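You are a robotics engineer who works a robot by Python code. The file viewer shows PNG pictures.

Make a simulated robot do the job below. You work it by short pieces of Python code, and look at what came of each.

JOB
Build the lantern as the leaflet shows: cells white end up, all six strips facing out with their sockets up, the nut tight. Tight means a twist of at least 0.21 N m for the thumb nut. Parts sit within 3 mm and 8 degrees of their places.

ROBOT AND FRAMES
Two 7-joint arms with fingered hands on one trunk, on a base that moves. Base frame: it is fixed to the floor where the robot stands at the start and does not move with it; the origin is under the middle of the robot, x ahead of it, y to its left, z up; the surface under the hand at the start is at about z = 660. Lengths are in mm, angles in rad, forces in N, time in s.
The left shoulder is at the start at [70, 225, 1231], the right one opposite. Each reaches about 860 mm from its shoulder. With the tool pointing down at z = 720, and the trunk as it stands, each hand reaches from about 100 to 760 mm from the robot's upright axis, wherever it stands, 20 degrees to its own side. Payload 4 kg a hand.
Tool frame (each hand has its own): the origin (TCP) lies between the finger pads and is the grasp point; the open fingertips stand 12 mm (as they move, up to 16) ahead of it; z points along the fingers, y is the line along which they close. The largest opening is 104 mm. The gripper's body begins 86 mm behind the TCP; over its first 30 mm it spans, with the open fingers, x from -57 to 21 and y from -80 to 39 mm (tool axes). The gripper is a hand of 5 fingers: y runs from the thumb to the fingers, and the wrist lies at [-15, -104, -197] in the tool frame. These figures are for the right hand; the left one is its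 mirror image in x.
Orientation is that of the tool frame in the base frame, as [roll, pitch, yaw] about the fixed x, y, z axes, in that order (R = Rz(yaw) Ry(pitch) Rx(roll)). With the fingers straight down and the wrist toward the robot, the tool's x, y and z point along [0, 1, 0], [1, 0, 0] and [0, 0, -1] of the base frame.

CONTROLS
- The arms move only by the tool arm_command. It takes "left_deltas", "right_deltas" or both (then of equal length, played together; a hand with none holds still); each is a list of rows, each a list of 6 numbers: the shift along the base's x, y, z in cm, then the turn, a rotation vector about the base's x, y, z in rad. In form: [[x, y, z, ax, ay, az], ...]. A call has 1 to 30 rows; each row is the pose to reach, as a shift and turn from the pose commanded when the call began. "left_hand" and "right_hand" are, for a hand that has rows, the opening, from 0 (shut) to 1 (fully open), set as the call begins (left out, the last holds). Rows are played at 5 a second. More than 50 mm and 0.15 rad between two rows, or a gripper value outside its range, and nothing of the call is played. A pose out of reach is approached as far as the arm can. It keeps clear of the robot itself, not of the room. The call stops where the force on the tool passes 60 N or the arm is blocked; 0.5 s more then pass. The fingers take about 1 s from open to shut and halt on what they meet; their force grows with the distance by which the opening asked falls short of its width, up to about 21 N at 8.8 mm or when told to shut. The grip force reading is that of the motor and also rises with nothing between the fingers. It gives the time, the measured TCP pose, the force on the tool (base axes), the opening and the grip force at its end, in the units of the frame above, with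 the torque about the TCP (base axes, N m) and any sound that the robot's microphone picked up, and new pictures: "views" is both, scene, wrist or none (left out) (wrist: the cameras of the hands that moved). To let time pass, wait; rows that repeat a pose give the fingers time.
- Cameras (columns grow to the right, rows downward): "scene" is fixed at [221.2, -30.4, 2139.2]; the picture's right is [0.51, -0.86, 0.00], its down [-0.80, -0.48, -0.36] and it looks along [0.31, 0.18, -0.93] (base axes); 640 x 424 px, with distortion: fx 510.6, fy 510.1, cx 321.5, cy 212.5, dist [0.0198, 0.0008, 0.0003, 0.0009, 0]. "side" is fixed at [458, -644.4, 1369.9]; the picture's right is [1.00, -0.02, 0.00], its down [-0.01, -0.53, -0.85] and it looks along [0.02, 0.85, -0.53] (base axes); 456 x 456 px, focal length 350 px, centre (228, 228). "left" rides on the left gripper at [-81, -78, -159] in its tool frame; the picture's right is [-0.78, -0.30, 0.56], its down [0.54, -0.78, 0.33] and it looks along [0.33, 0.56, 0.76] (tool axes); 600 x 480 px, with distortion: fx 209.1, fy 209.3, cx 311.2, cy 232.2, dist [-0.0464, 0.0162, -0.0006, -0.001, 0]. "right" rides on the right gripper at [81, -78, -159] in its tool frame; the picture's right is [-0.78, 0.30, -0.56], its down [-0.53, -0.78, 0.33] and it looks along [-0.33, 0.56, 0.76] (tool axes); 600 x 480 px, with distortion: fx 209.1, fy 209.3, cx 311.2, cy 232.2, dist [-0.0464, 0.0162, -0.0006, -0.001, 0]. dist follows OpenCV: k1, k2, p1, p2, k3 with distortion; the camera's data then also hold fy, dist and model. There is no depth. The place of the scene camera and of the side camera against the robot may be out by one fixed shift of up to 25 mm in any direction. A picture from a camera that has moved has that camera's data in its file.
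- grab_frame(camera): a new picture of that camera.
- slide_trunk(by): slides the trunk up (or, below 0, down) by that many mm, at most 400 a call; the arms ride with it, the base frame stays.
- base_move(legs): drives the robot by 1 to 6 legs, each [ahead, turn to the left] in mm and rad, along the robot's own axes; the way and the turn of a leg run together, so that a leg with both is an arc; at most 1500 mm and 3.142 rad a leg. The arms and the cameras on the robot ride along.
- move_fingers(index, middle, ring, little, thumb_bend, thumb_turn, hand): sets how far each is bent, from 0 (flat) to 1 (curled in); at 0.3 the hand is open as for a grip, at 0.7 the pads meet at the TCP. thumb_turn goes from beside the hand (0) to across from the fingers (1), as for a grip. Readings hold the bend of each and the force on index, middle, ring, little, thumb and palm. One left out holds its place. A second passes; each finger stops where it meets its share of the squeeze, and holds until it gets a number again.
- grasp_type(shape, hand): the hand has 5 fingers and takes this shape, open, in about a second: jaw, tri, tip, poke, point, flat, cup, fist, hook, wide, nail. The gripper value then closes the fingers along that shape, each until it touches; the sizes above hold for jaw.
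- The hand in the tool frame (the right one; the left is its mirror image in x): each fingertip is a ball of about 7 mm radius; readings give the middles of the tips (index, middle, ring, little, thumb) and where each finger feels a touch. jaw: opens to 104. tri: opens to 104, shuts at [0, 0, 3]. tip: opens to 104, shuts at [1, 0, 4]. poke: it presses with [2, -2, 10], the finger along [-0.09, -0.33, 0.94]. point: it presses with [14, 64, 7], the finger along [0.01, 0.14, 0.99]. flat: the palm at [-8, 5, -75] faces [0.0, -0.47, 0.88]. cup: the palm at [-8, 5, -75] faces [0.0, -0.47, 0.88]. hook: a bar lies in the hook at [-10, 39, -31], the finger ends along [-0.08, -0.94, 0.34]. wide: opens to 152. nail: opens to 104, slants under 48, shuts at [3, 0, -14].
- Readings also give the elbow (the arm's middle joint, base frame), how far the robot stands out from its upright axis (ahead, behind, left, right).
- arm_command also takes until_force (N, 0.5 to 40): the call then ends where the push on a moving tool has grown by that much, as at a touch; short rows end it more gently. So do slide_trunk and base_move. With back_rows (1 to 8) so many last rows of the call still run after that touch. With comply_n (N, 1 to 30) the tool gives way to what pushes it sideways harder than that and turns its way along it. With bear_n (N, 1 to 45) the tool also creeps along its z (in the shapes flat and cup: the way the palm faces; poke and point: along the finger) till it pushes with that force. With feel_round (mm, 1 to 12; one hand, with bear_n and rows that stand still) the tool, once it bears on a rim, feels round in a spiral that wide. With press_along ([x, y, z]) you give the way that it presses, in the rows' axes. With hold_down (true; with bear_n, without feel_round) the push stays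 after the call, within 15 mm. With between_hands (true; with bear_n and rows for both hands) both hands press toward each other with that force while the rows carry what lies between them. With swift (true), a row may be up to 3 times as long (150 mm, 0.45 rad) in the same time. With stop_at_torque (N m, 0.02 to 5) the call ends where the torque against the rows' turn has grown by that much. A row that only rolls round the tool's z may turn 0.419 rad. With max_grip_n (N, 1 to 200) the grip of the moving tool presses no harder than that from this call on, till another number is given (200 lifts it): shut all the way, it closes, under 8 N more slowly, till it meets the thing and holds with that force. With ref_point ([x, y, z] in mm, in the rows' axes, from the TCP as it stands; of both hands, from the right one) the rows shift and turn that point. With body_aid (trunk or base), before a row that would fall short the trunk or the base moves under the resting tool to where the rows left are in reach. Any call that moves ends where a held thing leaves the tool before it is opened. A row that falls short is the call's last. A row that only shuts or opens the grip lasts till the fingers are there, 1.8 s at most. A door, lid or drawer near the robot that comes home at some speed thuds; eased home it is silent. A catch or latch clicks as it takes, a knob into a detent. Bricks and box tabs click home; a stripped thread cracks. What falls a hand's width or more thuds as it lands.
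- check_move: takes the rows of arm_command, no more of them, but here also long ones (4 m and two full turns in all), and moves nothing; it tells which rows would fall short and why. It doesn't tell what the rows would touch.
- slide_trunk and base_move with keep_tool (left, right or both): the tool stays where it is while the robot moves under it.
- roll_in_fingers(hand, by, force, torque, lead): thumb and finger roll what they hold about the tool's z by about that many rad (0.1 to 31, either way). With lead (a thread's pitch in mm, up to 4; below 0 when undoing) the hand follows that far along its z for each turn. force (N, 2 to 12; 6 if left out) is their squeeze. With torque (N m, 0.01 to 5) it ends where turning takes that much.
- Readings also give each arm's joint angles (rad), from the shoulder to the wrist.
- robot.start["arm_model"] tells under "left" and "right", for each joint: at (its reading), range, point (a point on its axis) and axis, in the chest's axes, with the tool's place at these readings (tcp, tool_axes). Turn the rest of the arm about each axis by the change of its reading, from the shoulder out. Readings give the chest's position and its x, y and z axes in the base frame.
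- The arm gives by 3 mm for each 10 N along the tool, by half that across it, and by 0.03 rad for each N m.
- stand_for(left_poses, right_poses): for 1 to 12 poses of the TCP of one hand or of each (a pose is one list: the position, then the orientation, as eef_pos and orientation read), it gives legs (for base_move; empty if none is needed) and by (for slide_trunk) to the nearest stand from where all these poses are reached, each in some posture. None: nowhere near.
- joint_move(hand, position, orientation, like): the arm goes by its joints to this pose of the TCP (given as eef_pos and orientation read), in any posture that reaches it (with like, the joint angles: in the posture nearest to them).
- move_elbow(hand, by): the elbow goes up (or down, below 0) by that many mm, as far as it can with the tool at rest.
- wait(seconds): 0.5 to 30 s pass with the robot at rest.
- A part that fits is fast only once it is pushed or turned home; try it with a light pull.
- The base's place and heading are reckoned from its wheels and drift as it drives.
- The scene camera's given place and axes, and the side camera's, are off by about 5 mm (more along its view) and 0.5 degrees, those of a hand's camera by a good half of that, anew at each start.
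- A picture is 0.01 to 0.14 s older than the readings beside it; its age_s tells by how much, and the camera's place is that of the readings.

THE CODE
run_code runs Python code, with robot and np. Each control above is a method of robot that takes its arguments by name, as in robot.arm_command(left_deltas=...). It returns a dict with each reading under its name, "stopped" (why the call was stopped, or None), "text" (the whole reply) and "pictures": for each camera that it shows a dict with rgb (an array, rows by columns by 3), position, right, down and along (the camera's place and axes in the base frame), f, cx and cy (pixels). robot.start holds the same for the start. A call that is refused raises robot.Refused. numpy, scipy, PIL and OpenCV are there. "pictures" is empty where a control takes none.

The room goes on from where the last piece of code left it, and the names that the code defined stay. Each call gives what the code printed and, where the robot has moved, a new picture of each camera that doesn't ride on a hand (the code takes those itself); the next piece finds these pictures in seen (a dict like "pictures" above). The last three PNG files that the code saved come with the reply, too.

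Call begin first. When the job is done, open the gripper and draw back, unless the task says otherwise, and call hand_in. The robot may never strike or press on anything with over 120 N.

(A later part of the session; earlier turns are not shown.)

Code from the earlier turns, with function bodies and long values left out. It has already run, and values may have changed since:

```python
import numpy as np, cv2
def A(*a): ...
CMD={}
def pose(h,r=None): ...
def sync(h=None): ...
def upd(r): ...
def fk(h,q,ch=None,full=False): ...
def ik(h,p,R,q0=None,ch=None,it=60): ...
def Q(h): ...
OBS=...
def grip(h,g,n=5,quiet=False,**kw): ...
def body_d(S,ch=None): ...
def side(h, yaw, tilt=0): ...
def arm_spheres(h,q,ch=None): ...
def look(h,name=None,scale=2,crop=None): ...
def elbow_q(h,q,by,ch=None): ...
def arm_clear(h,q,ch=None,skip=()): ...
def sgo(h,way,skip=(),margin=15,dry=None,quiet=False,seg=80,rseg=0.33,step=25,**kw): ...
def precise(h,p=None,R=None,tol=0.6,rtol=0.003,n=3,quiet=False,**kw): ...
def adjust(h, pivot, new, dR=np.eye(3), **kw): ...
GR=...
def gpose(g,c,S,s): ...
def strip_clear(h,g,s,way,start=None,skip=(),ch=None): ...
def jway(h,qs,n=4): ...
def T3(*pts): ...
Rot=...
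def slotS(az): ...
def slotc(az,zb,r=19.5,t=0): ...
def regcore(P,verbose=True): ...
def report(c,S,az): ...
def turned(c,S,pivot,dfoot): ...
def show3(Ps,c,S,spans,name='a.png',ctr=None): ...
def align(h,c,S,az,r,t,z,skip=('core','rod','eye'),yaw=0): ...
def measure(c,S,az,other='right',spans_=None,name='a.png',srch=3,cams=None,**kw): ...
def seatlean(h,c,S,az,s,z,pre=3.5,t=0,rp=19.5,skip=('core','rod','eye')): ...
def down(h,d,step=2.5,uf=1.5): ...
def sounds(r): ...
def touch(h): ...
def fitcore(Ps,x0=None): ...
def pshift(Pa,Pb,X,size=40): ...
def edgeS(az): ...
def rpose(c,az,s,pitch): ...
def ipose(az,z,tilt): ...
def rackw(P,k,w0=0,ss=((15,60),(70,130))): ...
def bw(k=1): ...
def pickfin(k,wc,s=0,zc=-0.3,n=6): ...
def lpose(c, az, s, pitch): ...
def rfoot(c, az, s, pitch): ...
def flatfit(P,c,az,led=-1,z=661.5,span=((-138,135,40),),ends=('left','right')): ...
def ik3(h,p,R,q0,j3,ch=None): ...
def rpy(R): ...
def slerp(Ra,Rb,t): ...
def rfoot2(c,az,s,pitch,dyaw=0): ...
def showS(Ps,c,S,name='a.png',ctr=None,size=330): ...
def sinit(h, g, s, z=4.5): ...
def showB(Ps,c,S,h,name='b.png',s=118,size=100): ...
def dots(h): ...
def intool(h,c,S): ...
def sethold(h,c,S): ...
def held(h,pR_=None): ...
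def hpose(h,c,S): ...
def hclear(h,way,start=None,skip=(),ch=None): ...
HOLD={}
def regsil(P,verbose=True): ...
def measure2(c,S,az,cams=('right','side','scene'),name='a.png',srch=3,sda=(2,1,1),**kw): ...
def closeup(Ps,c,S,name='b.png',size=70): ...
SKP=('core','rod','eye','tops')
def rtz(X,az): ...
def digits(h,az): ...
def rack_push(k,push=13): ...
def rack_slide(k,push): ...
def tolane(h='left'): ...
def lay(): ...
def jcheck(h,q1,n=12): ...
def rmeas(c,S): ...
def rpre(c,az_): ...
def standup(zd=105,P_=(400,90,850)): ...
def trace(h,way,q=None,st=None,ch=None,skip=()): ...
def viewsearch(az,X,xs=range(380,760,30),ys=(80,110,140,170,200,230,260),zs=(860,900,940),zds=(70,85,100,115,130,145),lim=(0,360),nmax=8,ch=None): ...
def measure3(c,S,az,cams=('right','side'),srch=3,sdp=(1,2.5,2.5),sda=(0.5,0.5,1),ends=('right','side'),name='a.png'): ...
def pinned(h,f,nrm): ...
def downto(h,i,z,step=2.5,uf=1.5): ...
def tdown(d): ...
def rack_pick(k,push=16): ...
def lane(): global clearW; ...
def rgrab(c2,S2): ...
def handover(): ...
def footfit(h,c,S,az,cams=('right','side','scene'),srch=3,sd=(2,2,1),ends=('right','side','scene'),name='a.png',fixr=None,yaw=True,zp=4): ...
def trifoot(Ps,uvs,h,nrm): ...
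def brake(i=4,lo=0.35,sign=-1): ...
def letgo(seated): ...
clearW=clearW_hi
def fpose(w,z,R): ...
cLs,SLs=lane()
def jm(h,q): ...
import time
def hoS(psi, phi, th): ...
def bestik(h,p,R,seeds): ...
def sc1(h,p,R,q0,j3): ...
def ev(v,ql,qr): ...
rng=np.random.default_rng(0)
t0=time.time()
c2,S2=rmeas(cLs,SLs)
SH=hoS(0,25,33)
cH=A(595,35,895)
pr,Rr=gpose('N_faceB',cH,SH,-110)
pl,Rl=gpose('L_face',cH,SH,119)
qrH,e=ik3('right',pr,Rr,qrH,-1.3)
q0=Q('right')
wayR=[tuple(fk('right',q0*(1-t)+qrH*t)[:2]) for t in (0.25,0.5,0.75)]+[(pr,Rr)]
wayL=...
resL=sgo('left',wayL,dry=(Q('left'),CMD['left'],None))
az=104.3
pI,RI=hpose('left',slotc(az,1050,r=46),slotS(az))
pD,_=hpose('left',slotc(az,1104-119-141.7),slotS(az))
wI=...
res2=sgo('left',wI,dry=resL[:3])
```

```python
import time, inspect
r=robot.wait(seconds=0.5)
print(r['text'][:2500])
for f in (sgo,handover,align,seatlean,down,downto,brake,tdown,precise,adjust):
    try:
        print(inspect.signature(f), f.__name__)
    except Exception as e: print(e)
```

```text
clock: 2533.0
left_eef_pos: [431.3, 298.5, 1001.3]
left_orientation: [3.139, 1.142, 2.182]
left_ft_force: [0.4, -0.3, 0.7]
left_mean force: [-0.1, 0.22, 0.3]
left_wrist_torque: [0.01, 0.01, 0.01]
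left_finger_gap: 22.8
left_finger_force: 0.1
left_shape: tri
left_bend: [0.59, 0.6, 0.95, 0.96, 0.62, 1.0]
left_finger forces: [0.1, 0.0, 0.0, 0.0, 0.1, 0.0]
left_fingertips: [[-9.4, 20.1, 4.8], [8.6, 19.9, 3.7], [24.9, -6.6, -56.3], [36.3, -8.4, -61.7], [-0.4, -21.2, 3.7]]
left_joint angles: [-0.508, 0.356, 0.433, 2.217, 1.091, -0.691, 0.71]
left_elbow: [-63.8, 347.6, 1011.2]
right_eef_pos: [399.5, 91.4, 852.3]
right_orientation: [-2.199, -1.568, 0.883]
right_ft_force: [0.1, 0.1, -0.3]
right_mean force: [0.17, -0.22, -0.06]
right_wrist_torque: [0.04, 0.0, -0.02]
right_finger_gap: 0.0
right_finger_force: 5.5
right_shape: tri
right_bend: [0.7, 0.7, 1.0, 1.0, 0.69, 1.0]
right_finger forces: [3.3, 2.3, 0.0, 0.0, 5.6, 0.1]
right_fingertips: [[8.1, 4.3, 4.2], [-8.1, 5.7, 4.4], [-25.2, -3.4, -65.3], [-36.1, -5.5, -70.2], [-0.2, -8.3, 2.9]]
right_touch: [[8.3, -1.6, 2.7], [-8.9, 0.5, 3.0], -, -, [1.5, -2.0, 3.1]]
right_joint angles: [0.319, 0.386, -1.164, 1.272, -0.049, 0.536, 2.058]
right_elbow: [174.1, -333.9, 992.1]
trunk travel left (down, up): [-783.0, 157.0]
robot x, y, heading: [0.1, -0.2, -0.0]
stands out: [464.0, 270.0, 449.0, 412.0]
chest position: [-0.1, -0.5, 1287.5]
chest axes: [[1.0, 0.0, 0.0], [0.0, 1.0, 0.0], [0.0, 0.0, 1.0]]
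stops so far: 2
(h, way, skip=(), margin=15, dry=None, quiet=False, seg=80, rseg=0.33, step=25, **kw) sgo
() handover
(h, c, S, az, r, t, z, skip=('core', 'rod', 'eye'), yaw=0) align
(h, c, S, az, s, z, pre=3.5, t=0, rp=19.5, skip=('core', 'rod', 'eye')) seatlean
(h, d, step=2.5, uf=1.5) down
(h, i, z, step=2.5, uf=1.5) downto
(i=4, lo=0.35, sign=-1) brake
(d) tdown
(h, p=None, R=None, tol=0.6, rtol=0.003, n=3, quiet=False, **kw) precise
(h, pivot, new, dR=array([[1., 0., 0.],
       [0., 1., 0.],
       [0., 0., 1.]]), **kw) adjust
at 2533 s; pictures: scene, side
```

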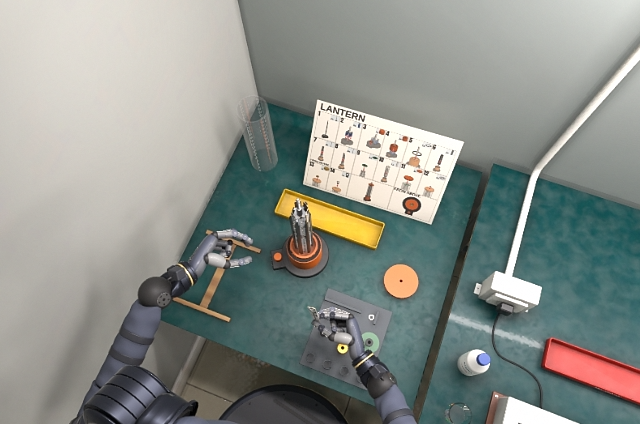

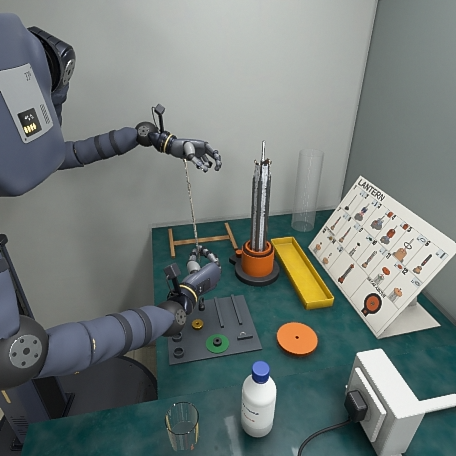

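```python
import types
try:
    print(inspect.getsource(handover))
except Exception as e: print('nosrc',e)
L=[]
for k,v in list(globals().items()):
    if isinstance(v,types.FunctionType) and not k.startswith('_'):
        try: L.append(k+str(inspect.signature(v)).replace('\n','').replace('       ',''))
        except: pass
print('\n'.join(L))
print({k:v for k,v in GR.items()})
print(OBS)
```

```text
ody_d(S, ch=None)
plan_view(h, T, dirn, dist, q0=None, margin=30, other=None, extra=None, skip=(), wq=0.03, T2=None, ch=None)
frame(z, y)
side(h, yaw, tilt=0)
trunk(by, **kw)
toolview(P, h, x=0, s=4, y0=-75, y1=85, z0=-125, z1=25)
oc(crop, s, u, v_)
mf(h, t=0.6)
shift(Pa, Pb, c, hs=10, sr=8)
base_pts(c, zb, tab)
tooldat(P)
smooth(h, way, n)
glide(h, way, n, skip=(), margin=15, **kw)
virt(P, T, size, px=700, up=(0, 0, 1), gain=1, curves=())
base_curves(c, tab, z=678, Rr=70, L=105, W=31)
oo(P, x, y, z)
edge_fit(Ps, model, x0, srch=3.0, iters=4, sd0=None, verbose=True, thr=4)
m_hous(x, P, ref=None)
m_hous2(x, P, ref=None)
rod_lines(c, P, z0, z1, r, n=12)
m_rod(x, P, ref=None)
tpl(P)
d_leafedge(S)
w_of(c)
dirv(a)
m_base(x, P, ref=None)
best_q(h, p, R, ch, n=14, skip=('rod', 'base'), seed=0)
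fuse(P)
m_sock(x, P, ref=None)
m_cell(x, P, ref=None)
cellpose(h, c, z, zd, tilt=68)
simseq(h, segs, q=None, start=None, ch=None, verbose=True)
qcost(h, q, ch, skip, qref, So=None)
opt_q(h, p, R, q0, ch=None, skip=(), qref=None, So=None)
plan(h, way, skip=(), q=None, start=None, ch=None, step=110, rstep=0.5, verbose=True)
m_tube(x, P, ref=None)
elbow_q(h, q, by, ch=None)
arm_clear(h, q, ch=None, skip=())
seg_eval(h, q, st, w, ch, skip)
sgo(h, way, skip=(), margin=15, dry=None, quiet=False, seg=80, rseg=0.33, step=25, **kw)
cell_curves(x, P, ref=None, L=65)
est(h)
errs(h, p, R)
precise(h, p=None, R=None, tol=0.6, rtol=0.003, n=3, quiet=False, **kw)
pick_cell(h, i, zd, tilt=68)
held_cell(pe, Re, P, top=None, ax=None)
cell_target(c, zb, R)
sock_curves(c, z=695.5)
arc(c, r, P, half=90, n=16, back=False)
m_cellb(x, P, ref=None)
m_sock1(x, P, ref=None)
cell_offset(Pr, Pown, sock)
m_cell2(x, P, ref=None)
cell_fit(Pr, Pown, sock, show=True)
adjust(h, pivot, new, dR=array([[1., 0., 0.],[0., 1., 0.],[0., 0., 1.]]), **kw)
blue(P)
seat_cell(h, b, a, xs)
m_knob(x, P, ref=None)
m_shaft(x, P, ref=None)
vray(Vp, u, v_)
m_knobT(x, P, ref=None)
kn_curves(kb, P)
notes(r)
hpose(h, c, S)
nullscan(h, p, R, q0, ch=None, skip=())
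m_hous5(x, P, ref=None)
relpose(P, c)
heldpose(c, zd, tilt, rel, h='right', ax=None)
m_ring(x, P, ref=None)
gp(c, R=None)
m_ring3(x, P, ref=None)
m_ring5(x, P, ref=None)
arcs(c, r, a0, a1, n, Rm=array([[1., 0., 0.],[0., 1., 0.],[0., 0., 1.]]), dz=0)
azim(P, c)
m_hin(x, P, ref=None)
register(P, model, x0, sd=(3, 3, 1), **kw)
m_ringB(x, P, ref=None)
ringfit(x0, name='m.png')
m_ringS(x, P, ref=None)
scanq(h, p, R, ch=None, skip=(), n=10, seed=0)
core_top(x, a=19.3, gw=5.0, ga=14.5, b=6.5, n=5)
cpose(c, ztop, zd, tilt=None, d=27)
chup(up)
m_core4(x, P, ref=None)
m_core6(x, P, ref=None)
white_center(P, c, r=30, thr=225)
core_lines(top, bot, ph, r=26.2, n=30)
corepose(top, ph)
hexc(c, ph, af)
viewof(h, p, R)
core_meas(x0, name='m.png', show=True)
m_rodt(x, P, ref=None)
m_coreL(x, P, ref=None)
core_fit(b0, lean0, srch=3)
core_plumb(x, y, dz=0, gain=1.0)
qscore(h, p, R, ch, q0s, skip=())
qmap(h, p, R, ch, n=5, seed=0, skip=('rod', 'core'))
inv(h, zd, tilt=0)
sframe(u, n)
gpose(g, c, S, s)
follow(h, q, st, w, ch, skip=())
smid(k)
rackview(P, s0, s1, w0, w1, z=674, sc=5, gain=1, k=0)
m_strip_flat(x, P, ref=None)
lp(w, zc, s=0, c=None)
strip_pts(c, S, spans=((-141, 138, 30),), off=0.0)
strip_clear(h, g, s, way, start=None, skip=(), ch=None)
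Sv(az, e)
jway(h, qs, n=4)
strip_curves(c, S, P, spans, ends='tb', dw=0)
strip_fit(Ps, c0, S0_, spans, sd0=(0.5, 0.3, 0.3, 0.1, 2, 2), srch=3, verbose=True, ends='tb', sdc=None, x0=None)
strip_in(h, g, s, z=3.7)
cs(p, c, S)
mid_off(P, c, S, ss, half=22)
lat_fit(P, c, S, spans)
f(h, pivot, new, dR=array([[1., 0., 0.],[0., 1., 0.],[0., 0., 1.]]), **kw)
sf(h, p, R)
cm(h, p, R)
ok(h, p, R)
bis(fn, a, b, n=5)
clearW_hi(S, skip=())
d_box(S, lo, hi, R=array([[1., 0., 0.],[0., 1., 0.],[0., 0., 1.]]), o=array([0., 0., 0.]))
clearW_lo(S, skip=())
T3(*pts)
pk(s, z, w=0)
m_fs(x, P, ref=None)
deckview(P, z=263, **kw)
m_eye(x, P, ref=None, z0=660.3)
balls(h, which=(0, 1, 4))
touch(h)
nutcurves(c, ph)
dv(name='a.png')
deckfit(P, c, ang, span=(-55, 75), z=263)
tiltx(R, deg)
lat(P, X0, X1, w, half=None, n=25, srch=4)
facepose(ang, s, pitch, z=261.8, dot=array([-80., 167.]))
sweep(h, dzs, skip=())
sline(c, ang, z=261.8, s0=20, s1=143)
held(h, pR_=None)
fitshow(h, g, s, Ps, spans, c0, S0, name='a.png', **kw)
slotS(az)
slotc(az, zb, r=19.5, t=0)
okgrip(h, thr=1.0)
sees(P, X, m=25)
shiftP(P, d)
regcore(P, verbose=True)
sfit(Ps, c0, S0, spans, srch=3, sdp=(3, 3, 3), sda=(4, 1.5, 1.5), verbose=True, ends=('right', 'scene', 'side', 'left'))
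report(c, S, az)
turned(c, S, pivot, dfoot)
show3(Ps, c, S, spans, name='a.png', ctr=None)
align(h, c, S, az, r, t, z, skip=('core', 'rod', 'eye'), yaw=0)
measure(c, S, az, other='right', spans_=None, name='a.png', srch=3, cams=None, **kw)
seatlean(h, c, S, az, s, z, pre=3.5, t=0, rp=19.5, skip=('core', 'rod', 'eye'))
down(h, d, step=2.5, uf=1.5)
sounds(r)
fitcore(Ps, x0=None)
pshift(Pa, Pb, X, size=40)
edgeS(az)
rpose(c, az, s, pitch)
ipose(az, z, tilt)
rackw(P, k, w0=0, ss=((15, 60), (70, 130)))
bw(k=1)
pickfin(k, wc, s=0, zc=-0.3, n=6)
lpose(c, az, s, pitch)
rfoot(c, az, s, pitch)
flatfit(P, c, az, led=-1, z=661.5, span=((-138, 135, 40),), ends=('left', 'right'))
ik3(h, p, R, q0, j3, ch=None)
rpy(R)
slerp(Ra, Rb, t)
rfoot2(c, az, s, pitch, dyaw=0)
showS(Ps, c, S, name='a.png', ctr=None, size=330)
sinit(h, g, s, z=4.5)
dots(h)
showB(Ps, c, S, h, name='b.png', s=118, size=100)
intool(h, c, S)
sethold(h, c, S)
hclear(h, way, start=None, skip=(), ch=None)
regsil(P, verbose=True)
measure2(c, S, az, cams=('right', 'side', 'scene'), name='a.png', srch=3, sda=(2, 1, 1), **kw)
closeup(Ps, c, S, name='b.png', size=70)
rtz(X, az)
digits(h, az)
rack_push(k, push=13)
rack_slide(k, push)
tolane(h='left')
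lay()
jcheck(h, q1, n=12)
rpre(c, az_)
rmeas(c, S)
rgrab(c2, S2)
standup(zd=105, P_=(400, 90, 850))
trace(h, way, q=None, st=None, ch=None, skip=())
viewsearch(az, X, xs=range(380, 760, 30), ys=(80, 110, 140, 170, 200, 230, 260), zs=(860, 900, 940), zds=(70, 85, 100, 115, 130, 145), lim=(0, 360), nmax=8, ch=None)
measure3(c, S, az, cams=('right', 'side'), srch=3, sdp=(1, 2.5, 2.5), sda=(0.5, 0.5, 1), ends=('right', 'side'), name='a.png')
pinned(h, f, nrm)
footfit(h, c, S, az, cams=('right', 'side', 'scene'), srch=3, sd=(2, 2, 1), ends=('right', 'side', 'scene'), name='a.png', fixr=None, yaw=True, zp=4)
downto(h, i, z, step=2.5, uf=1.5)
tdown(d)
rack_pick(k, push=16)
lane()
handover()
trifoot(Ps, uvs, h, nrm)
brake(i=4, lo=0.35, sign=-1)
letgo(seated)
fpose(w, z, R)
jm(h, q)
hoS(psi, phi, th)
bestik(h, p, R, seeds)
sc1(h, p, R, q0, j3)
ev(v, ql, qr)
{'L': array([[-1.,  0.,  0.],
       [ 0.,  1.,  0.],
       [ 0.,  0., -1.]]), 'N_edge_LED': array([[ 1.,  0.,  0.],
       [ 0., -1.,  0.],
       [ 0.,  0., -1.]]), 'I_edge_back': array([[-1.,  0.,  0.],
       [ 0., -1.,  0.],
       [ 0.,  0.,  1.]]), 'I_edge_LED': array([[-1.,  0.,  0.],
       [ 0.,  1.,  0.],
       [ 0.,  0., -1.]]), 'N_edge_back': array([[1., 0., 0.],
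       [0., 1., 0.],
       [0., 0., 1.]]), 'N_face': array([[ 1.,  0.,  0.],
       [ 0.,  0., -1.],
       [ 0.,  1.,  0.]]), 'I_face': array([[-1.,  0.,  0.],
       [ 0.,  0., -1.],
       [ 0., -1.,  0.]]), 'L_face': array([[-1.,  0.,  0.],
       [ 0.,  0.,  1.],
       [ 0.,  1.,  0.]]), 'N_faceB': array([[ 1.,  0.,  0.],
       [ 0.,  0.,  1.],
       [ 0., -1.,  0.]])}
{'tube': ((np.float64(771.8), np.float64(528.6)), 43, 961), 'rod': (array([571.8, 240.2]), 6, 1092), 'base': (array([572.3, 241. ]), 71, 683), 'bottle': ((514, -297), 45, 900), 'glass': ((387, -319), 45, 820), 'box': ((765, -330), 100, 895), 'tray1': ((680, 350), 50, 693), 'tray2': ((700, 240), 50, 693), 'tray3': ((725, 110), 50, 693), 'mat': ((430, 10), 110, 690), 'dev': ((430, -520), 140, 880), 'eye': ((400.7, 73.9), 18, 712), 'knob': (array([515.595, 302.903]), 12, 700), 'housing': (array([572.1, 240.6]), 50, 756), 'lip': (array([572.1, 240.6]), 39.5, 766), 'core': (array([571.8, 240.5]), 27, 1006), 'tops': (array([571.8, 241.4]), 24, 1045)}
at 2533 s; pictures: none, as the robot has not moved
```

```python
print(wayL); print(wayR)
SH=hoS(0,25,33); cH=A([595,35,895.])
pr,Rr=gpose('N_faceB',cH,SH,-110); pl,Rl=gpose('L_face',cH,SH,119)
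print(pr,pl); print(np.round(SH,3)); print(np.round(Rl,3)); print(np.round(Rr,3))
trace('left',wayL)
```

```text
[(array([ 450.,  170., 1060.]), array([[-0.183,  0.707,  0.683],
       [ 0.183,  0.707, -0.683],
       [-0.966,  0.   , -0.259]])), (array([ 540.,  110., 1080.]), array([[-0.46 ,  0.238,  0.855],
       [ 0.003,  0.964, -0.266],
       [-0.888, -0.12 , -0.444]])), (array([ 604.677,   85.292, 1017.313]), array([[-0.494, -0.23 ,  0.839],
       [-0.423,  0.906,  0.   ],
       [-0.76 , -0.354, -0.545]])), (array([650.804,  85.292, 987.357]), array([[-0.494, -0.23 ,  0.839],
       [-0.423,  0.906,  0.   ],
       [-0.76 , -0.354, -0.545]]))]
[(array([442.727, 105.389, 930.476]), array([[-0.26 ,  0.965, -0.019],
       [-0.259, -0.05 ,  0.965],
       [ 0.93 ,  0.255,  0.263]])), (array([513.371,  75.963, 958.434]), array([[-0.433,  0.779,  0.453],
       [-0.151, -0.558,  0.816],
       [ 0.889,  0.285,  0.36 ]])), (array([563.025,  25.539, 911.35 ]), array([[-0.176,  0.413,  0.894],
       [ 0.195, -0.875,  0.443],
       [ 0.965,  0.252,  0.074]])), (array([537.767, -11.488, 813.296]), array([[ 0.494,  0.23 ,  0.839],
       [ 0.423, -0.906,  0.   ],
       [ 0.76 ,  0.354, -0.545]]))]
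[537.767 -11.488 813.296] [650.804  85.292 987.357]
[[ 0.494  0.839 -0.23 ]
 [ 0.423  0.     0.906]
 [ 0.76  -0.545 -0.354]]
[[-0.494 -0.23   0.839]
 [-0.423  0.906  0.   ]
 [-0.76  -0.354 -0.545]]
[[ 0.494  0.23   0.839]
 [ 0.423 -0.906  0.   ]
 [ 0.76   0.354 -0.545]]
[ 436.  268. 1015.] zd -52 [-0.48  0.25  0.38  2.3   0.91 -0.71  0.82] 0.000 [109. 114.]
[ 440.  235. 1030.] zd -50 [-0.44  0.12  0.31  2.37  0.74 -0.74  0.89] 0.000 [100.  71.]
[ 445.  202. 1045.] zd -47 [-0.42 -0.03  0.22  2.42  0.57 -0.75  0.92] 0.000 [55. 25.]
[ 450.  170. 1060.] zd -45 [-0.41 -0.18  0.12  2.45  0.41 -0.74  0.92] 0.000 [  3. -24.]
[ 480.  150. 1067.] zd -36 [-0.32 -0.34 -0.05  2.43 -0.12 -0.82  1.17] 0.000 [-27. -59.]
[ 510.  130. 1073.] zd -27 [-0.18 -0.34 -0.26  2.33 -0.64 -1.    1.57] 0.000 [ 14. -59.]
[ 540.  110. 1080.] zd -17 [ 0.03 -0.34 -0.39  2.16 -0.94 -1.26  1.83] 0.000 [ 74. -42.]
[ 562.  102. 1059.] zd -11 [ 0.14 -0.34 -0.41  1.99 -1.01 -1.41  2.05] 0.000 [102. -45.]
[ 583.   94. 1038.] zd -6 [ 0.26 -0.34 -0.42  1.8  -1.01 -1.56  2.26] 0.000 [112. -21.]
[ 605.   85. 1017.] zd 0 [ 0.4  -0.34 -0.42  1.6  -0.96 -1.69  2.48] 0.000 [122.  17.]
[ 628.   85. 1002.] zd 0 [ 0.45 -0.34 -0.38  1.49 -0.93 -1.63  2.53] 0.000 [126.  30.]
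[651.  85. 987.] zd 0 [ 0.5  -0.33 -0.35  1.36 -0.91 -1.57  2.58] 0.000 [130.  44.]
at 2533 s; pictures: none, as the robot has not moved
```

```python
qlH=A([0.56,-0.21,-0.51,1.37,-0.74,-1.67,2.67])
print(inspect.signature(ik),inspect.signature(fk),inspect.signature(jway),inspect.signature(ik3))
res=ik3('left',pl-55*Rl[:,2],Rl,qlH,-0.55); print(res)
q0=Q('left'); print(q0)
```

```text
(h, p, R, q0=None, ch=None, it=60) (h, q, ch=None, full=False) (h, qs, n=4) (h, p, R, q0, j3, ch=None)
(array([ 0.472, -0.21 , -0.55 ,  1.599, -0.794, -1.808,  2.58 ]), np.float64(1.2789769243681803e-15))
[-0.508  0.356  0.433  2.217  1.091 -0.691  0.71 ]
at 2533 s; pictures: none, as the robot has not moved
```

```python
qlP=res[0]
def jline(h,qs,n=10,skip=()):
    for a,b in zip(qs[:-1],qs[1:]):
        for t in np.linspace(0,1,n+1)[1:]:
            q=A(a)*(1-t)+A(b)*t
            o=fk(h,q)
            print(np.round(o[0]),np.round(q,2),arm_clear(h,q,None,skip))
jline('left',[q0,qlP])
```

```text
[448. 274. 961.] [-0.41  0.3   0.33  2.16  0.9  -0.8   0.9 ] (np.float64(97.91455741751622), np.float64(129.00288102446507))
[466. 247. 927.] [-0.31  0.24  0.24  2.09  0.71 -0.91  1.08] (np.float64(118.62908756256405), np.float64(111.18504805459764))
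[485. 218. 899.] [-0.21  0.19  0.14  2.03  0.53 -1.03  1.27] (np.float64(118.4928061219234), np.float64(93.75978379132053))
[504. 190. 880.] [-0.12  0.13  0.04  1.97  0.34 -1.14  1.46] (np.float64(119.1888363374033), np.float64(76.1415321212366))
[523. 163. 871.] [-0.02  0.07 -0.06  1.91  0.15 -1.25  1.65] (np.float64(116.35211687570308), np.float64(57.753873588081206))
[543. 140. 873.] [ 0.08  0.02 -0.16  1.85 -0.04 -1.36  1.83] (np.float64(102.10646218147153), np.float64(38.100113539008134))
[563. 122. 887.] [ 0.18 -0.04 -0.26  1.78 -0.23 -1.47  2.02] (np.float64(109.07709554511385), np.float64(20.99057597822575))
[582. 108. 916.] [ 0.28 -0.1  -0.35  1.72 -0.42 -1.58  2.21] (np.float64(128.4833168212827), np.float64(15.672175280607306))
[597.  96. 960.] [ 0.37 -0.15 -0.45  1.66 -0.61 -1.7   2.39] (np.float64(131.6056973598411), np.float64(23.831753458983925))
[ 605.   85. 1017.] [ 0.47 -0.21 -0.55  1.6  -0.79 -1.81  2.58] (np.float64(134.64042868578582), np.float64(41.93855944189863))
at 2533 s; pictures: none, as the robot has not moved
```

```python
Rmid=slerp(side('left',-55,25),Rl,0.5)
for w in ([(A([470,260,1130.]),side('left',-45,20)),(A([560,170,1170.]),slerp(side('left',-45,20),Rl,0.5)),(A([610,85,1110.]),Rl),(pl-55*Rl[:,2],Rl),(pl,Rl)],
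          [(A([450,250,1060.]),side('left',-35,25)),(A([510,150,1090.]),side('left',-25,30)),(A([590,85,1060.]),Rl),(pl-55*Rl[:,2],Rl),(pl,Rl)]):
    trace('left',w)
    print(sgo('left',w,dry=(Q('left'),pose('left'),None)))
    print()
```

```text
[ 441.  290. 1032.] zd -52 [-0.45  0.32  0.44  2.3   0.94 -0.78  0.87] 0.000 [ 88. 137.]
[ 450.  280. 1065.] zd -50 [-0.37  0.28  0.43  2.38  0.81 -0.88  1.01] 0.000 [105. 125.]
[ 460.  270. 1098.] zd -47 [-0.27  0.24  0.41  2.45  0.68 -0.99  1.13] 0.000 [121. 115.]
[ 470.  260. 1130.] zd -45 [-0.12  0.18  0.39  2.45  0.61 -1.11  1.15] 0.046 [124.  98.]
[ 500.  230. 1143.] zd -37 [ 0.07 -0.02  0.19  2.45  0.15 -1.3   1.29] 0.063 [122.  35.]
[ 530.  200. 1157.] zd -30 [ 0.2  -0.19 -0.02  2.44 -0.29 -1.45  1.41] 0.000 [118. -13.]
[ 560.  170. 1170.] zd -22 [ 0.33 -0.34 -0.15  2.29 -0.64 -1.52  1.54] 0.000 [119.  -0.]
[ 577.  142. 1150.] zd -15 [ 0.38 -0.34 -0.28  2.12 -0.84 -1.61  1.81] 0.000 [121.  11.]
[ 593.  113. 1130.] zd -7 [ 0.47 -0.34 -0.37  1.91 -0.93 -1.74  2.08] 0.000 [127.  35.]
[ 610.   85. 1110.] zd 0 [ 0.6  -0.34 -0.44  1.66 -0.91 -1.9   2.35] 0.000 [136.  68.]
[ 608.   85. 1079.] zd 0 [ 0.53 -0.32 -0.45  1.65 -0.91 -1.85  2.4 ] 0.000 [132.  53.]
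[ 606.   85. 1048.] zd 0 [ 0.48 -0.31 -0.46  1.63 -0.9  -1.79  2.46] 0.000 [130.  39.]
[ 605.   85. 1017.] zd 0 [ 0.43 -0.29 -0.47  1.6  -0.89 -1.74  2.52] 0.000 [127.  26.]
[ 628.   85. 1002.] zd 0 [ 0.47 -0.29 -0.44  1.49 -0.87 -1.68  2.56] 0.000 [130.  38.]
[651.  85. 987.] zd 0 [ 0.52 -0.29 -0.41  1.36 -0.85 -1.61  2.61] 0.000 [134.  52.]
dry [651.  85. 987.] (43.0, 'rod') 0.064 elbow moves [24] [ 0.52 -0.29 -0.41  1.36 -0.85 -1.61  2.61] elbow [ 241.  123. 1024.] arm/body 134 52
(array([ 0.519, -0.288, -0.412,  1.365, -0.849, -1.612,  2.613]), (array([650.804,  85.292, 987.357]), array([[-0.494, -0.23 ,  0.839],
       [-0.423,  0.906,  0.   ],
       [-0.76 , -0.354, -0.545]])), None, (43.0, 'rod'), 0.0642)

[ 440.  275. 1030.] zd -45 [-0.43  0.15  0.38  2.39  0.64 -0.83  0.99] 0.000 [106.  83.]
[ 450.  250. 1060.] zd -35 [-0.31 -0.11  0.28  2.45  0.27 -0.91  1.05] 0.058 [35.  5.]
[ 470.  217. 1070.] zd -32 [-0.22 -0.3   0.14  2.45 -0.04 -0.98  1.04] 0.055 [  8. -40.]
[ 490.  183. 1080.] zd -28 [-0.16 -0.33 -0.06  2.45 -0.37 -1.08  1.2 ] 0.010 [ 20. -59.]
[ 510.  150. 1090.] zd -25 [-0.07 -0.34 -0.23  2.38 -0.64 -1.17  1.36] 0.000 [ 45. -59.]
[ 530.  134. 1082.] zd -19 [ 0.02 -0.34 -0.33  2.24 -0.86 -1.29  1.66] 0.000 [ 73. -42.]
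[ 550.  118. 1075.] zd -12 [ 0.14 -0.34 -0.39  2.08 -0.98 -1.46  1.92] 0.000 [103. -45.]
[ 570.  101. 1068.] zd -6 [ 0.28 -0.34 -0.43  1.9  -1.01 -1.64  2.16] 0.000 [114. -15.]
[ 590.   85. 1060.] zd 0 [ 0.44 -0.34 -0.46  1.7  -0.96 -1.81  2.4 ] 0.001 [125.  27.]
[ 597.   85. 1039.] zd 0 [ 0.42 -0.33 -0.45  1.65 -0.94 -1.76  2.45] 0.000 [124.  23.]
[ 605.   85. 1017.] zd 0 [ 0.41 -0.32 -0.44  1.6  -0.93 -1.71  2.49] 0.000 [124.  21.]
[ 628.   85. 1002.] zd 0 [ 0.46 -0.32 -0.41  1.49 -0.91 -1.65  2.54] 0.000 [128.  33.]
[651.  85. 987.] zd 0 [ 0.51 -0.31 -0.38  1.36 -0.89 -1.59  2.59] 0.000 [132.  47.]
dry [651.  85. 987.] (44.9, 'tops') 0.062 elbow moves [25, 25, 10, 10] [ 0.52 -0.28 -0.43  1.36 -0.83 -1.62  2.62] elbow [ 243.  126. 1024.] arm/body 135 54
(array([ 0.525, -0.276, -0.428,  1.365, -0.832, -1.623,  2.623]), (array([650.804,  85.292, 987.357]), array([[-0.494, -0.23 ,  0.839],
       [-0.423,  0.906,  0.   ],
       [-0.76 , -0.354, -0.545]])), None, (44.9, 'tops'), 0.0621)
at 2533 s; pictures: none, as the robot has not moved
```

```python
print(sgo('right',wayR,dry=(Q('right'),pose('right'),None))[3:])
trace('right',wayR)
for w in wayR[:2]:
    r=sgo('right',[w],step=20)
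    print(np.round(Q('right'),2), touch('right')[0])
```

```text
dry [538. -11. 813.] (67.9, 'column') 0.0 elbow moves [-4, -6, -5, -6] [ 0.09 -0.34 -0.54  1.    1.45  1.21 -0.43] elbow [ 115. -106.  983.] arm/body 93 -45
((67.9, 'column'), 0.0001)
[414.  95. 877.] zd 100 [ 0.25  0.32 -1.05  1.26 -0.02  0.6   1.95] 0.000 [ 92. 113.]
[428. 100. 904.] zd 95 [ 0.2   0.25 -0.94  1.24  0.    0.67  1.85] 0.000 [101.  93.]
[443. 105. 930.] zd 91 [ 0.17  0.16 -0.86  1.2   0.02  0.75  1.75] 0.000 [100.  71.]
[466.  96. 940.] zd 81 [ 0.11  0.08 -0.73  1.21  0.06  0.75  1.61] 0.000 [102.  49.]
[490.  86. 949.] zd 71 [ 0.06 -0.02 -0.61  1.18  0.09  0.77  1.47] 0.000 [104.  21.]
[513.  76. 958.] zd 61 [ 0.05 -0.13 -0.5   1.14  0.11  0.82  1.33] 0.000 [100.  -9.]
[526.  63. 947.] zd 52 [-0.   -0.21 -0.4   1.15  0.13  0.77  1.19] 0.000 [ 77. -24.]
[538.  51. 935.] zd 43 [-0.03 -0.3  -0.3   1.15  0.14  0.75  1.05] 0.000 [ 60. -36.]
[551.  38. 923.] zd 35 [-0.02 -0.34 -0.28  1.12  0.3   0.77  0.82] 0.000 [ 61. -41.]
[563.  26. 911.] zd 26 [ 0.02 -0.34 -0.33  1.07  0.58  0.85  0.55] 0.001 [ 74. -42.]
[557.  16. 887.] zd 21 [-0.01 -0.34 -0.37  1.11  0.81  0.85  0.24] 0.000 [ 64. -41.]
[550.   7. 862.] zd 15 [-0.01 -0.34 -0.42  1.12  1.05  0.92 -0.04] 0.000 [ 64. -42.]
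[544.  -2. 838.] zd 8 [ 0.02 -0.34 -0.48  1.08  1.26  1.05 -0.27] 0.001 [ 73. -43.]
[538. -11. 813.] zd -0 [ 0.09 -0.34 -0.54  1.    1.45  1.21 -0.44] 0.001 [ 93. -45.]
R t=2535 p [443.9, 106.3, 932.4] F [-0.3, 1.2, -0.3] T [0.03, -0.01, -0.01] gap 0.0 grip 6.0 ff [3.2, 2.5, 0.1, 0.0, 5.7, 0.0]  
  q [ 0.162  0.154 -0.829  1.208 -0.01   0.75   1.772] elbow [137.7, -260.3, 965.7] out [494.0, 270.0, 449.0, 340.0] chest z 1287.7 clear (np.float64(97.95722962823896), 'mat')
[ 0.16  0.15 -0.83  1.21 -0.01  0.75  1.77] [3.2, 2.5, 0.1, 0.0, 5.7, 0.0]
R t=2537 p [512.4, 76.3, 957.5] F [-0.1, -0.6, 0.7] T [0.0, -0.01, 0.01] gap 0.0 grip 5.7 ff [2.8, 2.7, 0.0, 0.0, 5.5, 0.1]  
  q [ 0.075 -0.089 -0.579  1.134  0.258  0.831  1.25 ] elbow [112.5, -184.2, 964.9] out [546.0, 270.0, 449.0, 308.0] chest z 1287.7 clear (np.float64(102.50293941204859), 'mat')
[ 0.08 -0.09 -0.58  1.13  0.26  0.83  1.25] [2.8, 2.7, 0.0, 0.0, 5.5, 0.1]
at 2537 s; pictures: scene, side
```

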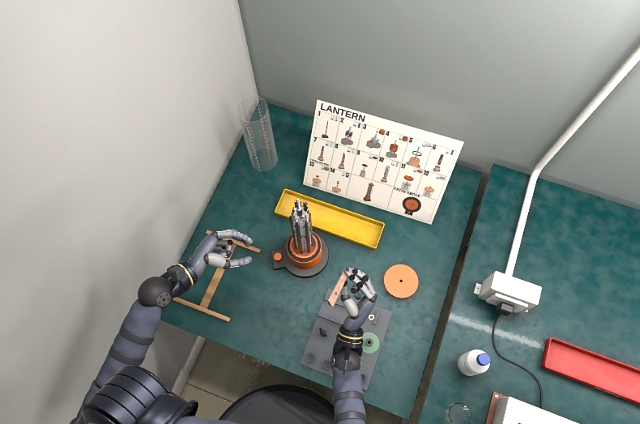

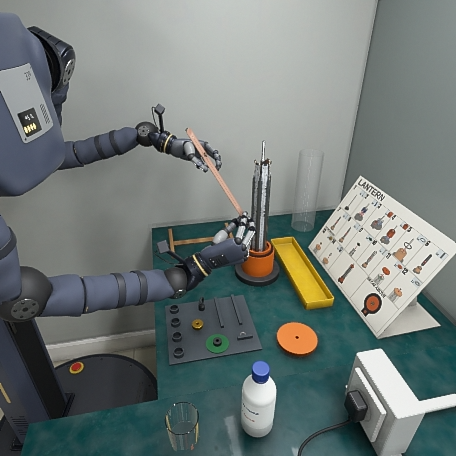

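```python
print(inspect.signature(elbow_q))
for by in (30,60,90):
    print(by,elbow_q('right',Q('right'),by))
r=robot.move_elbow(hand='right',by=50); upd(r); print(np.round(Q('right'),2), r['right_elbow'], r['stopped'])
sync('right')
trace('right',wayR[2:])
```

```text
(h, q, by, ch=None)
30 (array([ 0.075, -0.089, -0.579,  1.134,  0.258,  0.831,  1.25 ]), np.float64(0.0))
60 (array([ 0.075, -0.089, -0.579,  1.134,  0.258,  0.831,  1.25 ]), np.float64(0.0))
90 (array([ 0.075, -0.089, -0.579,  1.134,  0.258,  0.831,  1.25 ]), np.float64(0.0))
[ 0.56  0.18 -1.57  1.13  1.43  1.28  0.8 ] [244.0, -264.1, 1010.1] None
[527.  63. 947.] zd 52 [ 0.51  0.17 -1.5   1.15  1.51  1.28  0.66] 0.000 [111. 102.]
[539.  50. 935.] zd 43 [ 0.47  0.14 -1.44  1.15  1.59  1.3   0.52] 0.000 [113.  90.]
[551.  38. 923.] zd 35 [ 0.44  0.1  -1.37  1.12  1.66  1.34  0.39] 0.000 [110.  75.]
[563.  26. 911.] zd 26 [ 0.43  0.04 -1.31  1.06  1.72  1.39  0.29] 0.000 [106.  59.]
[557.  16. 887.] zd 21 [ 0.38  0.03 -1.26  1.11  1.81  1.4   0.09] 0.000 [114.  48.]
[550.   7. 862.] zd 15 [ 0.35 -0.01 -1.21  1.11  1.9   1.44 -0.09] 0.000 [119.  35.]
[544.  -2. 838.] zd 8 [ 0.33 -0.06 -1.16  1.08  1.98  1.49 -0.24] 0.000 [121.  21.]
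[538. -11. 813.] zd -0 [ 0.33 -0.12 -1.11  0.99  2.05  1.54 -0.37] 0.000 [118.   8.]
at 2539 s; pictures: scene, side
```

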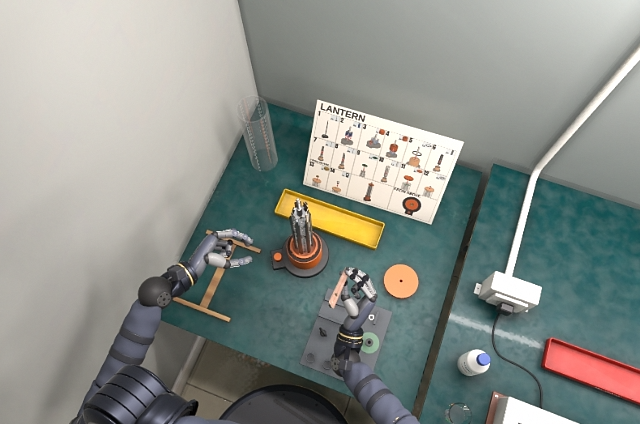

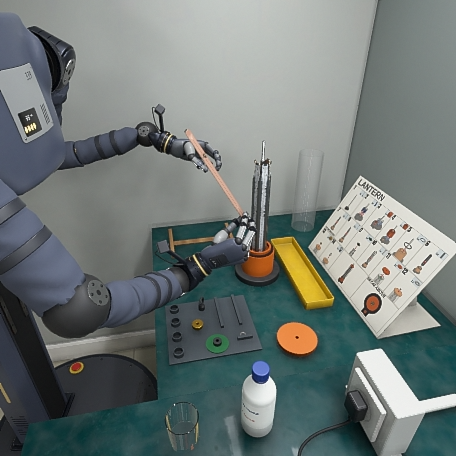

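```python
for w in wayR[2:]:
    r=sgo('right',[w],step=20)
    print(np.round(Q('right'),2), touch('right')[0])
```

```text
R t=2541 p [560.6, 25.1, 912.0] F [0.4, 0.1, -0.4] T [-0.02, 0.02, 0.01] gap 0.0 grip 6.5 ff [2.9, 2.5, 0.0, 0.0, 5.3, 0.1]  
  q [ 0.436  0.045 -1.335  1.065  1.728  1.403  0.297] elbow [215.9, -223.9, 988.8] out [579.0, 270.0, 449.0, 308.0] chest z 1288.4 clear (np.float64(101.46378890296191), 'eye')
[ 0.44  0.04 -1.34  1.06  1.73  1.4   0.3 ] [2.9, 2.5, 0.0, 0.0, 5.3, 0.1]
R t=2545 p [534.3, -11.7, 812.9] F [-0.4, 0.5, -0.4] T [0.0, 0.0, -0.04] gap 0.0 grip 5.9 ff [2.7, 2.4, 0.1, 0.0, 5.2, 0.0]  
  q [ 0.508 -0.058 -1.454  1.021  2.405  1.705 -0.258] elbow [233.5, -187.0, 1002.9] out [556.0, 270.0, 449.0, 308.0] chest z 1287.6 clear (np.float64(102.87658055060967), 'mat')
[ 0.51 -0.06 -1.45  1.02  2.4   1.7  -0.26] [2.7, 2.4, 0.1, 0.0, 5.2, 0.0]
at 2545 s; pictures: scene, side
```

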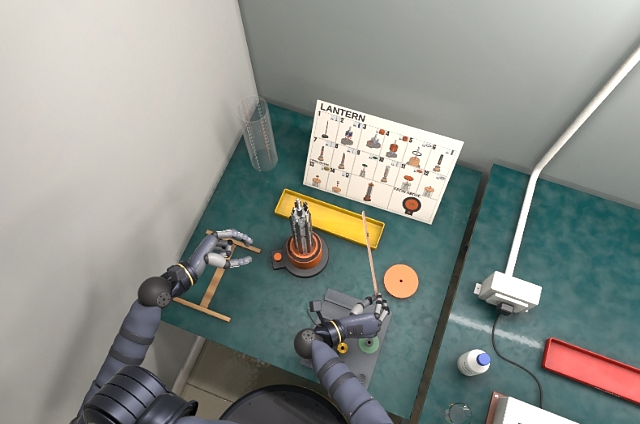

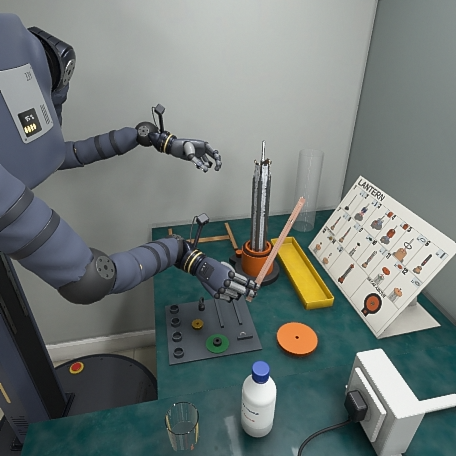

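```python
precise('right',pr,Rr)
r=grip('left',0.35,max_grip_n=7)
wayL=[(A([465,245,1065.]),side('left',-38,25)),(A([520,150,1095.]),side('left',-25,30)),(A([590,85,1060.]),Rl)]
print(sgo('left',wayL,dry=(Q('left'),pose('left'),None))[3:])
r=sgo('left',wayL[:1]); print(np.round(Q('left'),2))
```

```text
precise right 2 [537.8 -11.5 813.3] err [ 0.05 -0.15 -0.34] [ 0.06  0.2  -0.02]
L t=2553 p [431.4, 298.6, 1001.2] F [1.3, -0.6, 0.4] T [-0.01, 0.02, 0.04] gap 31.2 grip 0.1 ff [0.1, 0.0, 0.0, 0.1, 0.1, 0.1]  
dry [ 590.   85. 1060.] (39.4, 'tops') 0.033 elbow moves [9, 25, 9, 10] [ 0.45 -0.32 -0.48  1.7  -0.93 -1.83  2.42] elbow [ 221.  114. 1016.] arm/body 128 32
((39.4, 'tops'), 0.0326)
Traceback (most recent call last):
  File "code443", line 5, in <module>
    r=sgo('left',wayL[:1]); print(np.round(Q('left'),2))
  File "code71", line 29, in sgo
    if res[3][0]<margin or res[4]>0.01: raise RuntimeError('DRY %s e=%.3f'%(res[3],res[4]))
                                        ^^^^^^^^^^^^^^^^^^^^^^^^^^^^^^^^^^^^^^^^^^^^^^^^^^^
RuntimeError: DRY (53.5, 'tops') e=0.026
at 2553 s; pictures: scene, side
```

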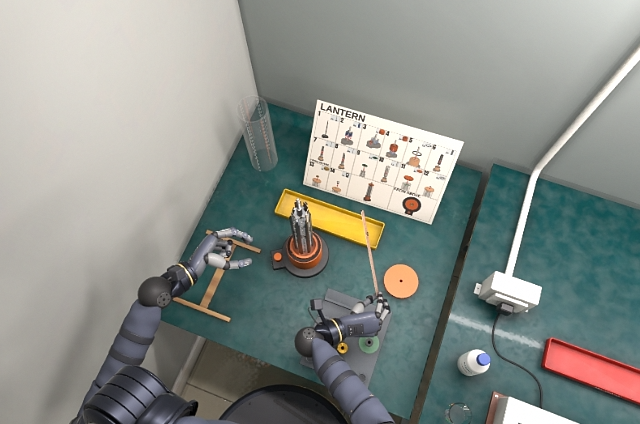

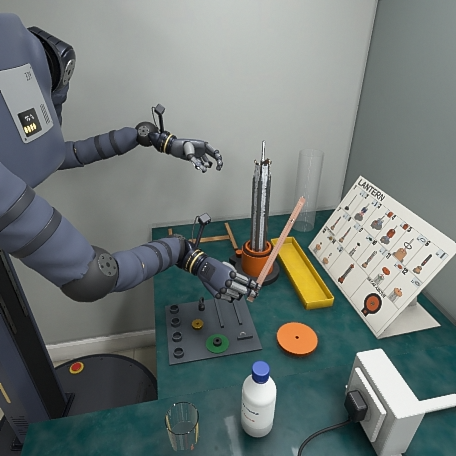

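```python
wayL=[(A([460,230,1020.]),side('left',-45,18)),(A([515,135,1050.]),side('left',-28,22)),(A([590,85,1060.]),Rl)]
trace('left',wayL)
o=sgo('left',wayL,dry=(Q('left'),pose('left'),None)); print(o[3:])
```

```text
[ 446.  265. 1010.] zd -50 [-0.45  0.2   0.35  2.28  0.83 -0.69  0.84] 0.000 [110.  98.]
[ 460.  230. 1020.] zd -45 [-0.4   0.    0.26  2.32  0.6  -0.68  0.9 ] 0.000 [66. 35.]
[ 478.  198. 1030.] zd -39 [-0.33 -0.23  0.17  2.35  0.29 -0.75  0.92] 0.001 [ -3. -31.]
[ 497.  167. 1040.] zd -34 [-0.29 -0.34  0.01  2.34 -0.1  -0.74  1.11] 0.000 [-19. -58.]
[ 515.  135. 1050.] zd -28 [-0.23 -0.34 -0.18  2.27 -0.55 -0.79  1.45] 0.000 [ -3. -59.]
[ 530.  125. 1052.] zd -22 [-0.14 -0.34 -0.28  2.2  -0.8  -0.98  1.73] 0.000 [ 26. -59.]
[ 545.  115. 1054.] zd -16 [-0.01 -0.34 -0.36  2.11 -0.95 -1.19  1.93] 0.000 [ 63. -42.]
[ 560.  105. 1056.] zd -11 [ 0.13 -0.34 -0.41  1.99 -1.01 -1.41  2.09] 0.000 [101. -45.]
[ 575.   95. 1058.] zd -5 [ 0.28 -0.34 -0.44  1.85 -1.01 -1.62  2.24] 0.000 [114. -16.]
[ 590.   85. 1060.] zd -0 [ 0.44 -0.34 -0.46  1.7  -0.96 -1.81  2.4 ] 0.000 [125.  27.]
dry [ 590.   85. 1060.] (-2.9, 'column') 0.0 elbow moves [25, -23, -8] [ 0.44 -0.34 -0.46  1.7  -0.96 -1.81  2.4 ] elbow [ 217.  106. 1017.] arm/body 125 27
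((-2.9, 'column'), 0.0001)
at 2553 s; pictures: none, as the robot has not moved
```

```python
rng=np.random.default_rng(1)
import io,contextlib
out=[]
t0=time.time()
for k in range(14):
    z1=rng.uniform(1000,1070); x1=rng.uniform(455,480); y1=rng.uniform(200,250); a1=rng.uniform(-60,-40); t1=rng.uniform(10,28)
    z2=rng.uniform(1040,1120); x2=rng.uniform(510,560); y2=rng.uniform(100,140); a2=rng.uniform(-45,-20); t2=rng.uniform(15,30)
    w=[(A([x1,y1,z1]),side('left',a1,t1)),(A([x2,y2,z2]),side('left',a2,t2)),(A([590,85,1060.]),Rl)]
    with contextlib.redirect_stdout(io.StringIO()):
        try: o=sgo('left',w,dry=(Q('left'),pose('left'),None))
        except Exception as e: continue
    out.append((o[3],o[4],np.round([x1,y1,z1,a1,t1,x2,y2,z2,a2,t2]),w))
    print(out[-1][:3])
    if time.time()-t0>100: break
```

```text
((11.9, 'column'), 0.0008, array([ 479.,  207., 1036.,  -41.,   16.,  551.,  116., 1074.,  -31.,   15.]))
((40.1, 'tops'), 0, array([ 468.,  216., 1053.,  -44.,   15.,  517.,  116., 1076.,  -40.,   19.]))
((39.4, 'rod'), 0.0227, array([ 462.,  224., 1053.,  -40.,   27.,  537.,  111., 1098.,  -41.,   30.]))
((34.5, 'column'), 0, array([ 458.,  231., 1036.,  -44.,   21.,  512.,  121., 1113.,  -34.,   16.]))
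((23.1, 'rod'), 0.0006, array([ 476.,  230., 1045.,  -55.,   25.,  536.,  130., 1081.,  -41.,   27.]))
((15.6, 'tops'), 0.0006, array([ 475.,  210., 1048.,  -44.,   13.,  553.,  134., 1047.,  -23.,   22.]))
((29.7, 'column'), 0.0001, array([ 455.,  232., 1019.,  -46.,   25.,  521.,  126., 1063.,  -25.,   29.]))
((15.1, 'tops'), 0.0009, array([ 467.,  245., 1011.,  -52.,   21.,  544.,  137., 1042.,  -24.,   28.]))
((13.6, 'tops'), 0.0003, array([ 461.,  238., 1046.,  -56.,   25.,  551.,  107., 1045.,  -36.,   20.]))
((26.4, 'column'), 0.0006, array([ 459.,  220., 1048.,  -60.,   15.,  515.,  125., 1074.,  -35.,   26.]))
((2.8, 'column'), 0.0009, array([ 466.,  243., 1046.,  -47.,   25.,  537.,  108., 1067.,  -20.,   19.]))
((26.0, 'column'), 0.0001, array([ 457.,  213., 1018.,  -45.,   23.,  529.,  117., 1050.,  -28.,   22.]))
((9.0, 'column'), 0.0003, array([ 476.,  236., 1041.,  -53.,   18.,  515.,  108., 1069.,  -38.,   20.]))
((28.0, 'tops'), 0.0006, array([ 469.,  249., 1022.,  -45.,   24.,  540.,  137., 1101.,  -28.,   23.]))
at 2553 s; pictures: none, as the robot has not moved
```

```python
wayL=out[1][3]
r=sgo('left',wayL[:1]); print(np.round(Q('left'),2))
o=sgo('left',wayL[1:],dry=(Q('left'),pose('left'),None)); print(o[3:])
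if o[3][0]>25:
    r=sgo('left',wayL[1:2]); print(np.round(Q('left'),2))
```

```text
L t=2556 p [469.5, 214.9, 1056.2] F [0.1, 0.4, 0.9] T [-0.02, -0.01, -0.02] gap 31.2 grip 0.0 ff [0.0, 0.1, 0.1, 0.0, 0.1, 0.0]  
  q [-0.368  0.112  0.155  2.381  0.394 -0.675  1.206] elbow [-29.0, 266.5, 972.2] out [558.0, 270.0, 323.0, 308.0] chest z 1288.0 clear (np.float64(51.43715309047423), 'tops')
[-0.37  0.11  0.16  2.38  0.39 -0.68  1.21]
dry [ 590.   85. 1060.] (40.5, 'tops') 0 elbow moves [9, -4, -13, -5] [ 0.44 -0.34 -0.46  1.7  -0.96 -1.81  2.4 ] elbow [ 217.  106. 1016.] arm/body 125 26
((40.5, 'tops'), 0)
L t=2560 p [515.4, 113.7, 1078.1] F [0.1, -0.1, 0.1] T [0.02, 0.01, -0.01] gap 31.2 grip 0.0 ff [0.1, 0.0, 0.0, 0.0, 0.0, 0.0]  
  q [-0.059  0.185 -0.367  2.328 -0.361 -0.991  1.819] elbow [69.1, 281.6, 960.8] out [558.0, 270.0, 343.0, 308.0] chest z 1289.1 clear (np.float64(53.72509062199248), 'tops')
[-0.06  0.18 -0.37  2.33 -0.36 -0.99  1.82]
at 2560 s; pictures: scene, side
```

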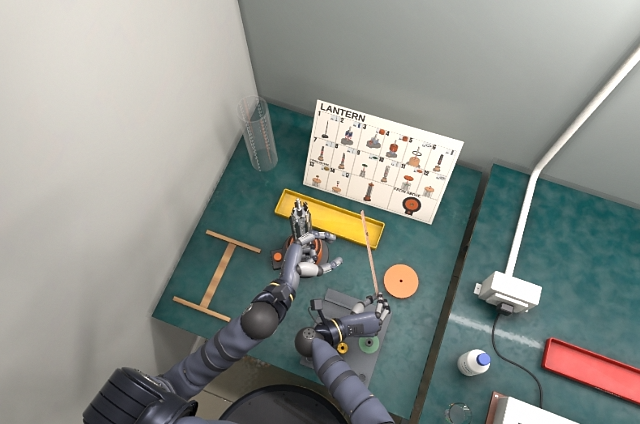

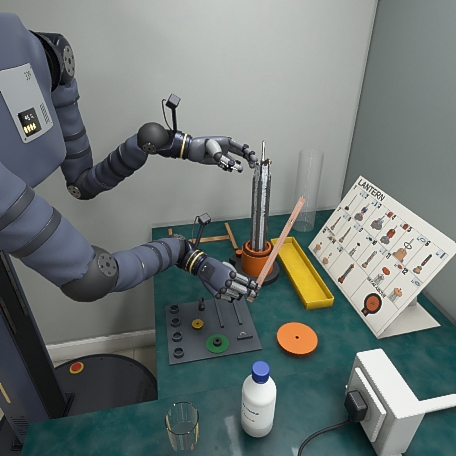

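```python
r=sgo('left',[(pl-70*Rl[:,2]+A([0,0,10.]),Rl)]); print(np.round(Q('left'),2))
c0,S0=sinit('right','N_faceB',-110)
print(c0,np.round(S0,3))
Ps={k:look(k) for k in ('left','right','side','scene')}
showS(list(Ps.values()),c0,S0,name='a.png')
showB(list(Ps.values()),c0,S0,'left',name='b.png')
```

```text
L t=2566 p [590.3, 83.6, 1035.7] F [1.1, 0.7, -0.5] T [0.0, -0.01, -0.02] gap 31.2 grip 0.0 ff [0.1, 0.0, 0.0, 0.0, 0.0, 0.0]  
  q [ 0.555 -0.098 -0.695  1.67  -0.642 -1.972  2.656] elbow [257.1, 181.9, 1016.2] out [613.0, 270.0, 308.0, 308.0] chest z 1286.4 clear (np.float64(69.58826697764295), 'tops')
[ 0.56 -0.1  -0.7   1.67 -0.64 -1.97  2.66]
[593.116  45.768 888.736] [[ 0.467  0.836 -0.286]
 [ 0.523 -0.     0.853]
 [ 0.713 -0.548 -0.437]]
at 2566 s; pictures: scene, side, a.png, b.png
```

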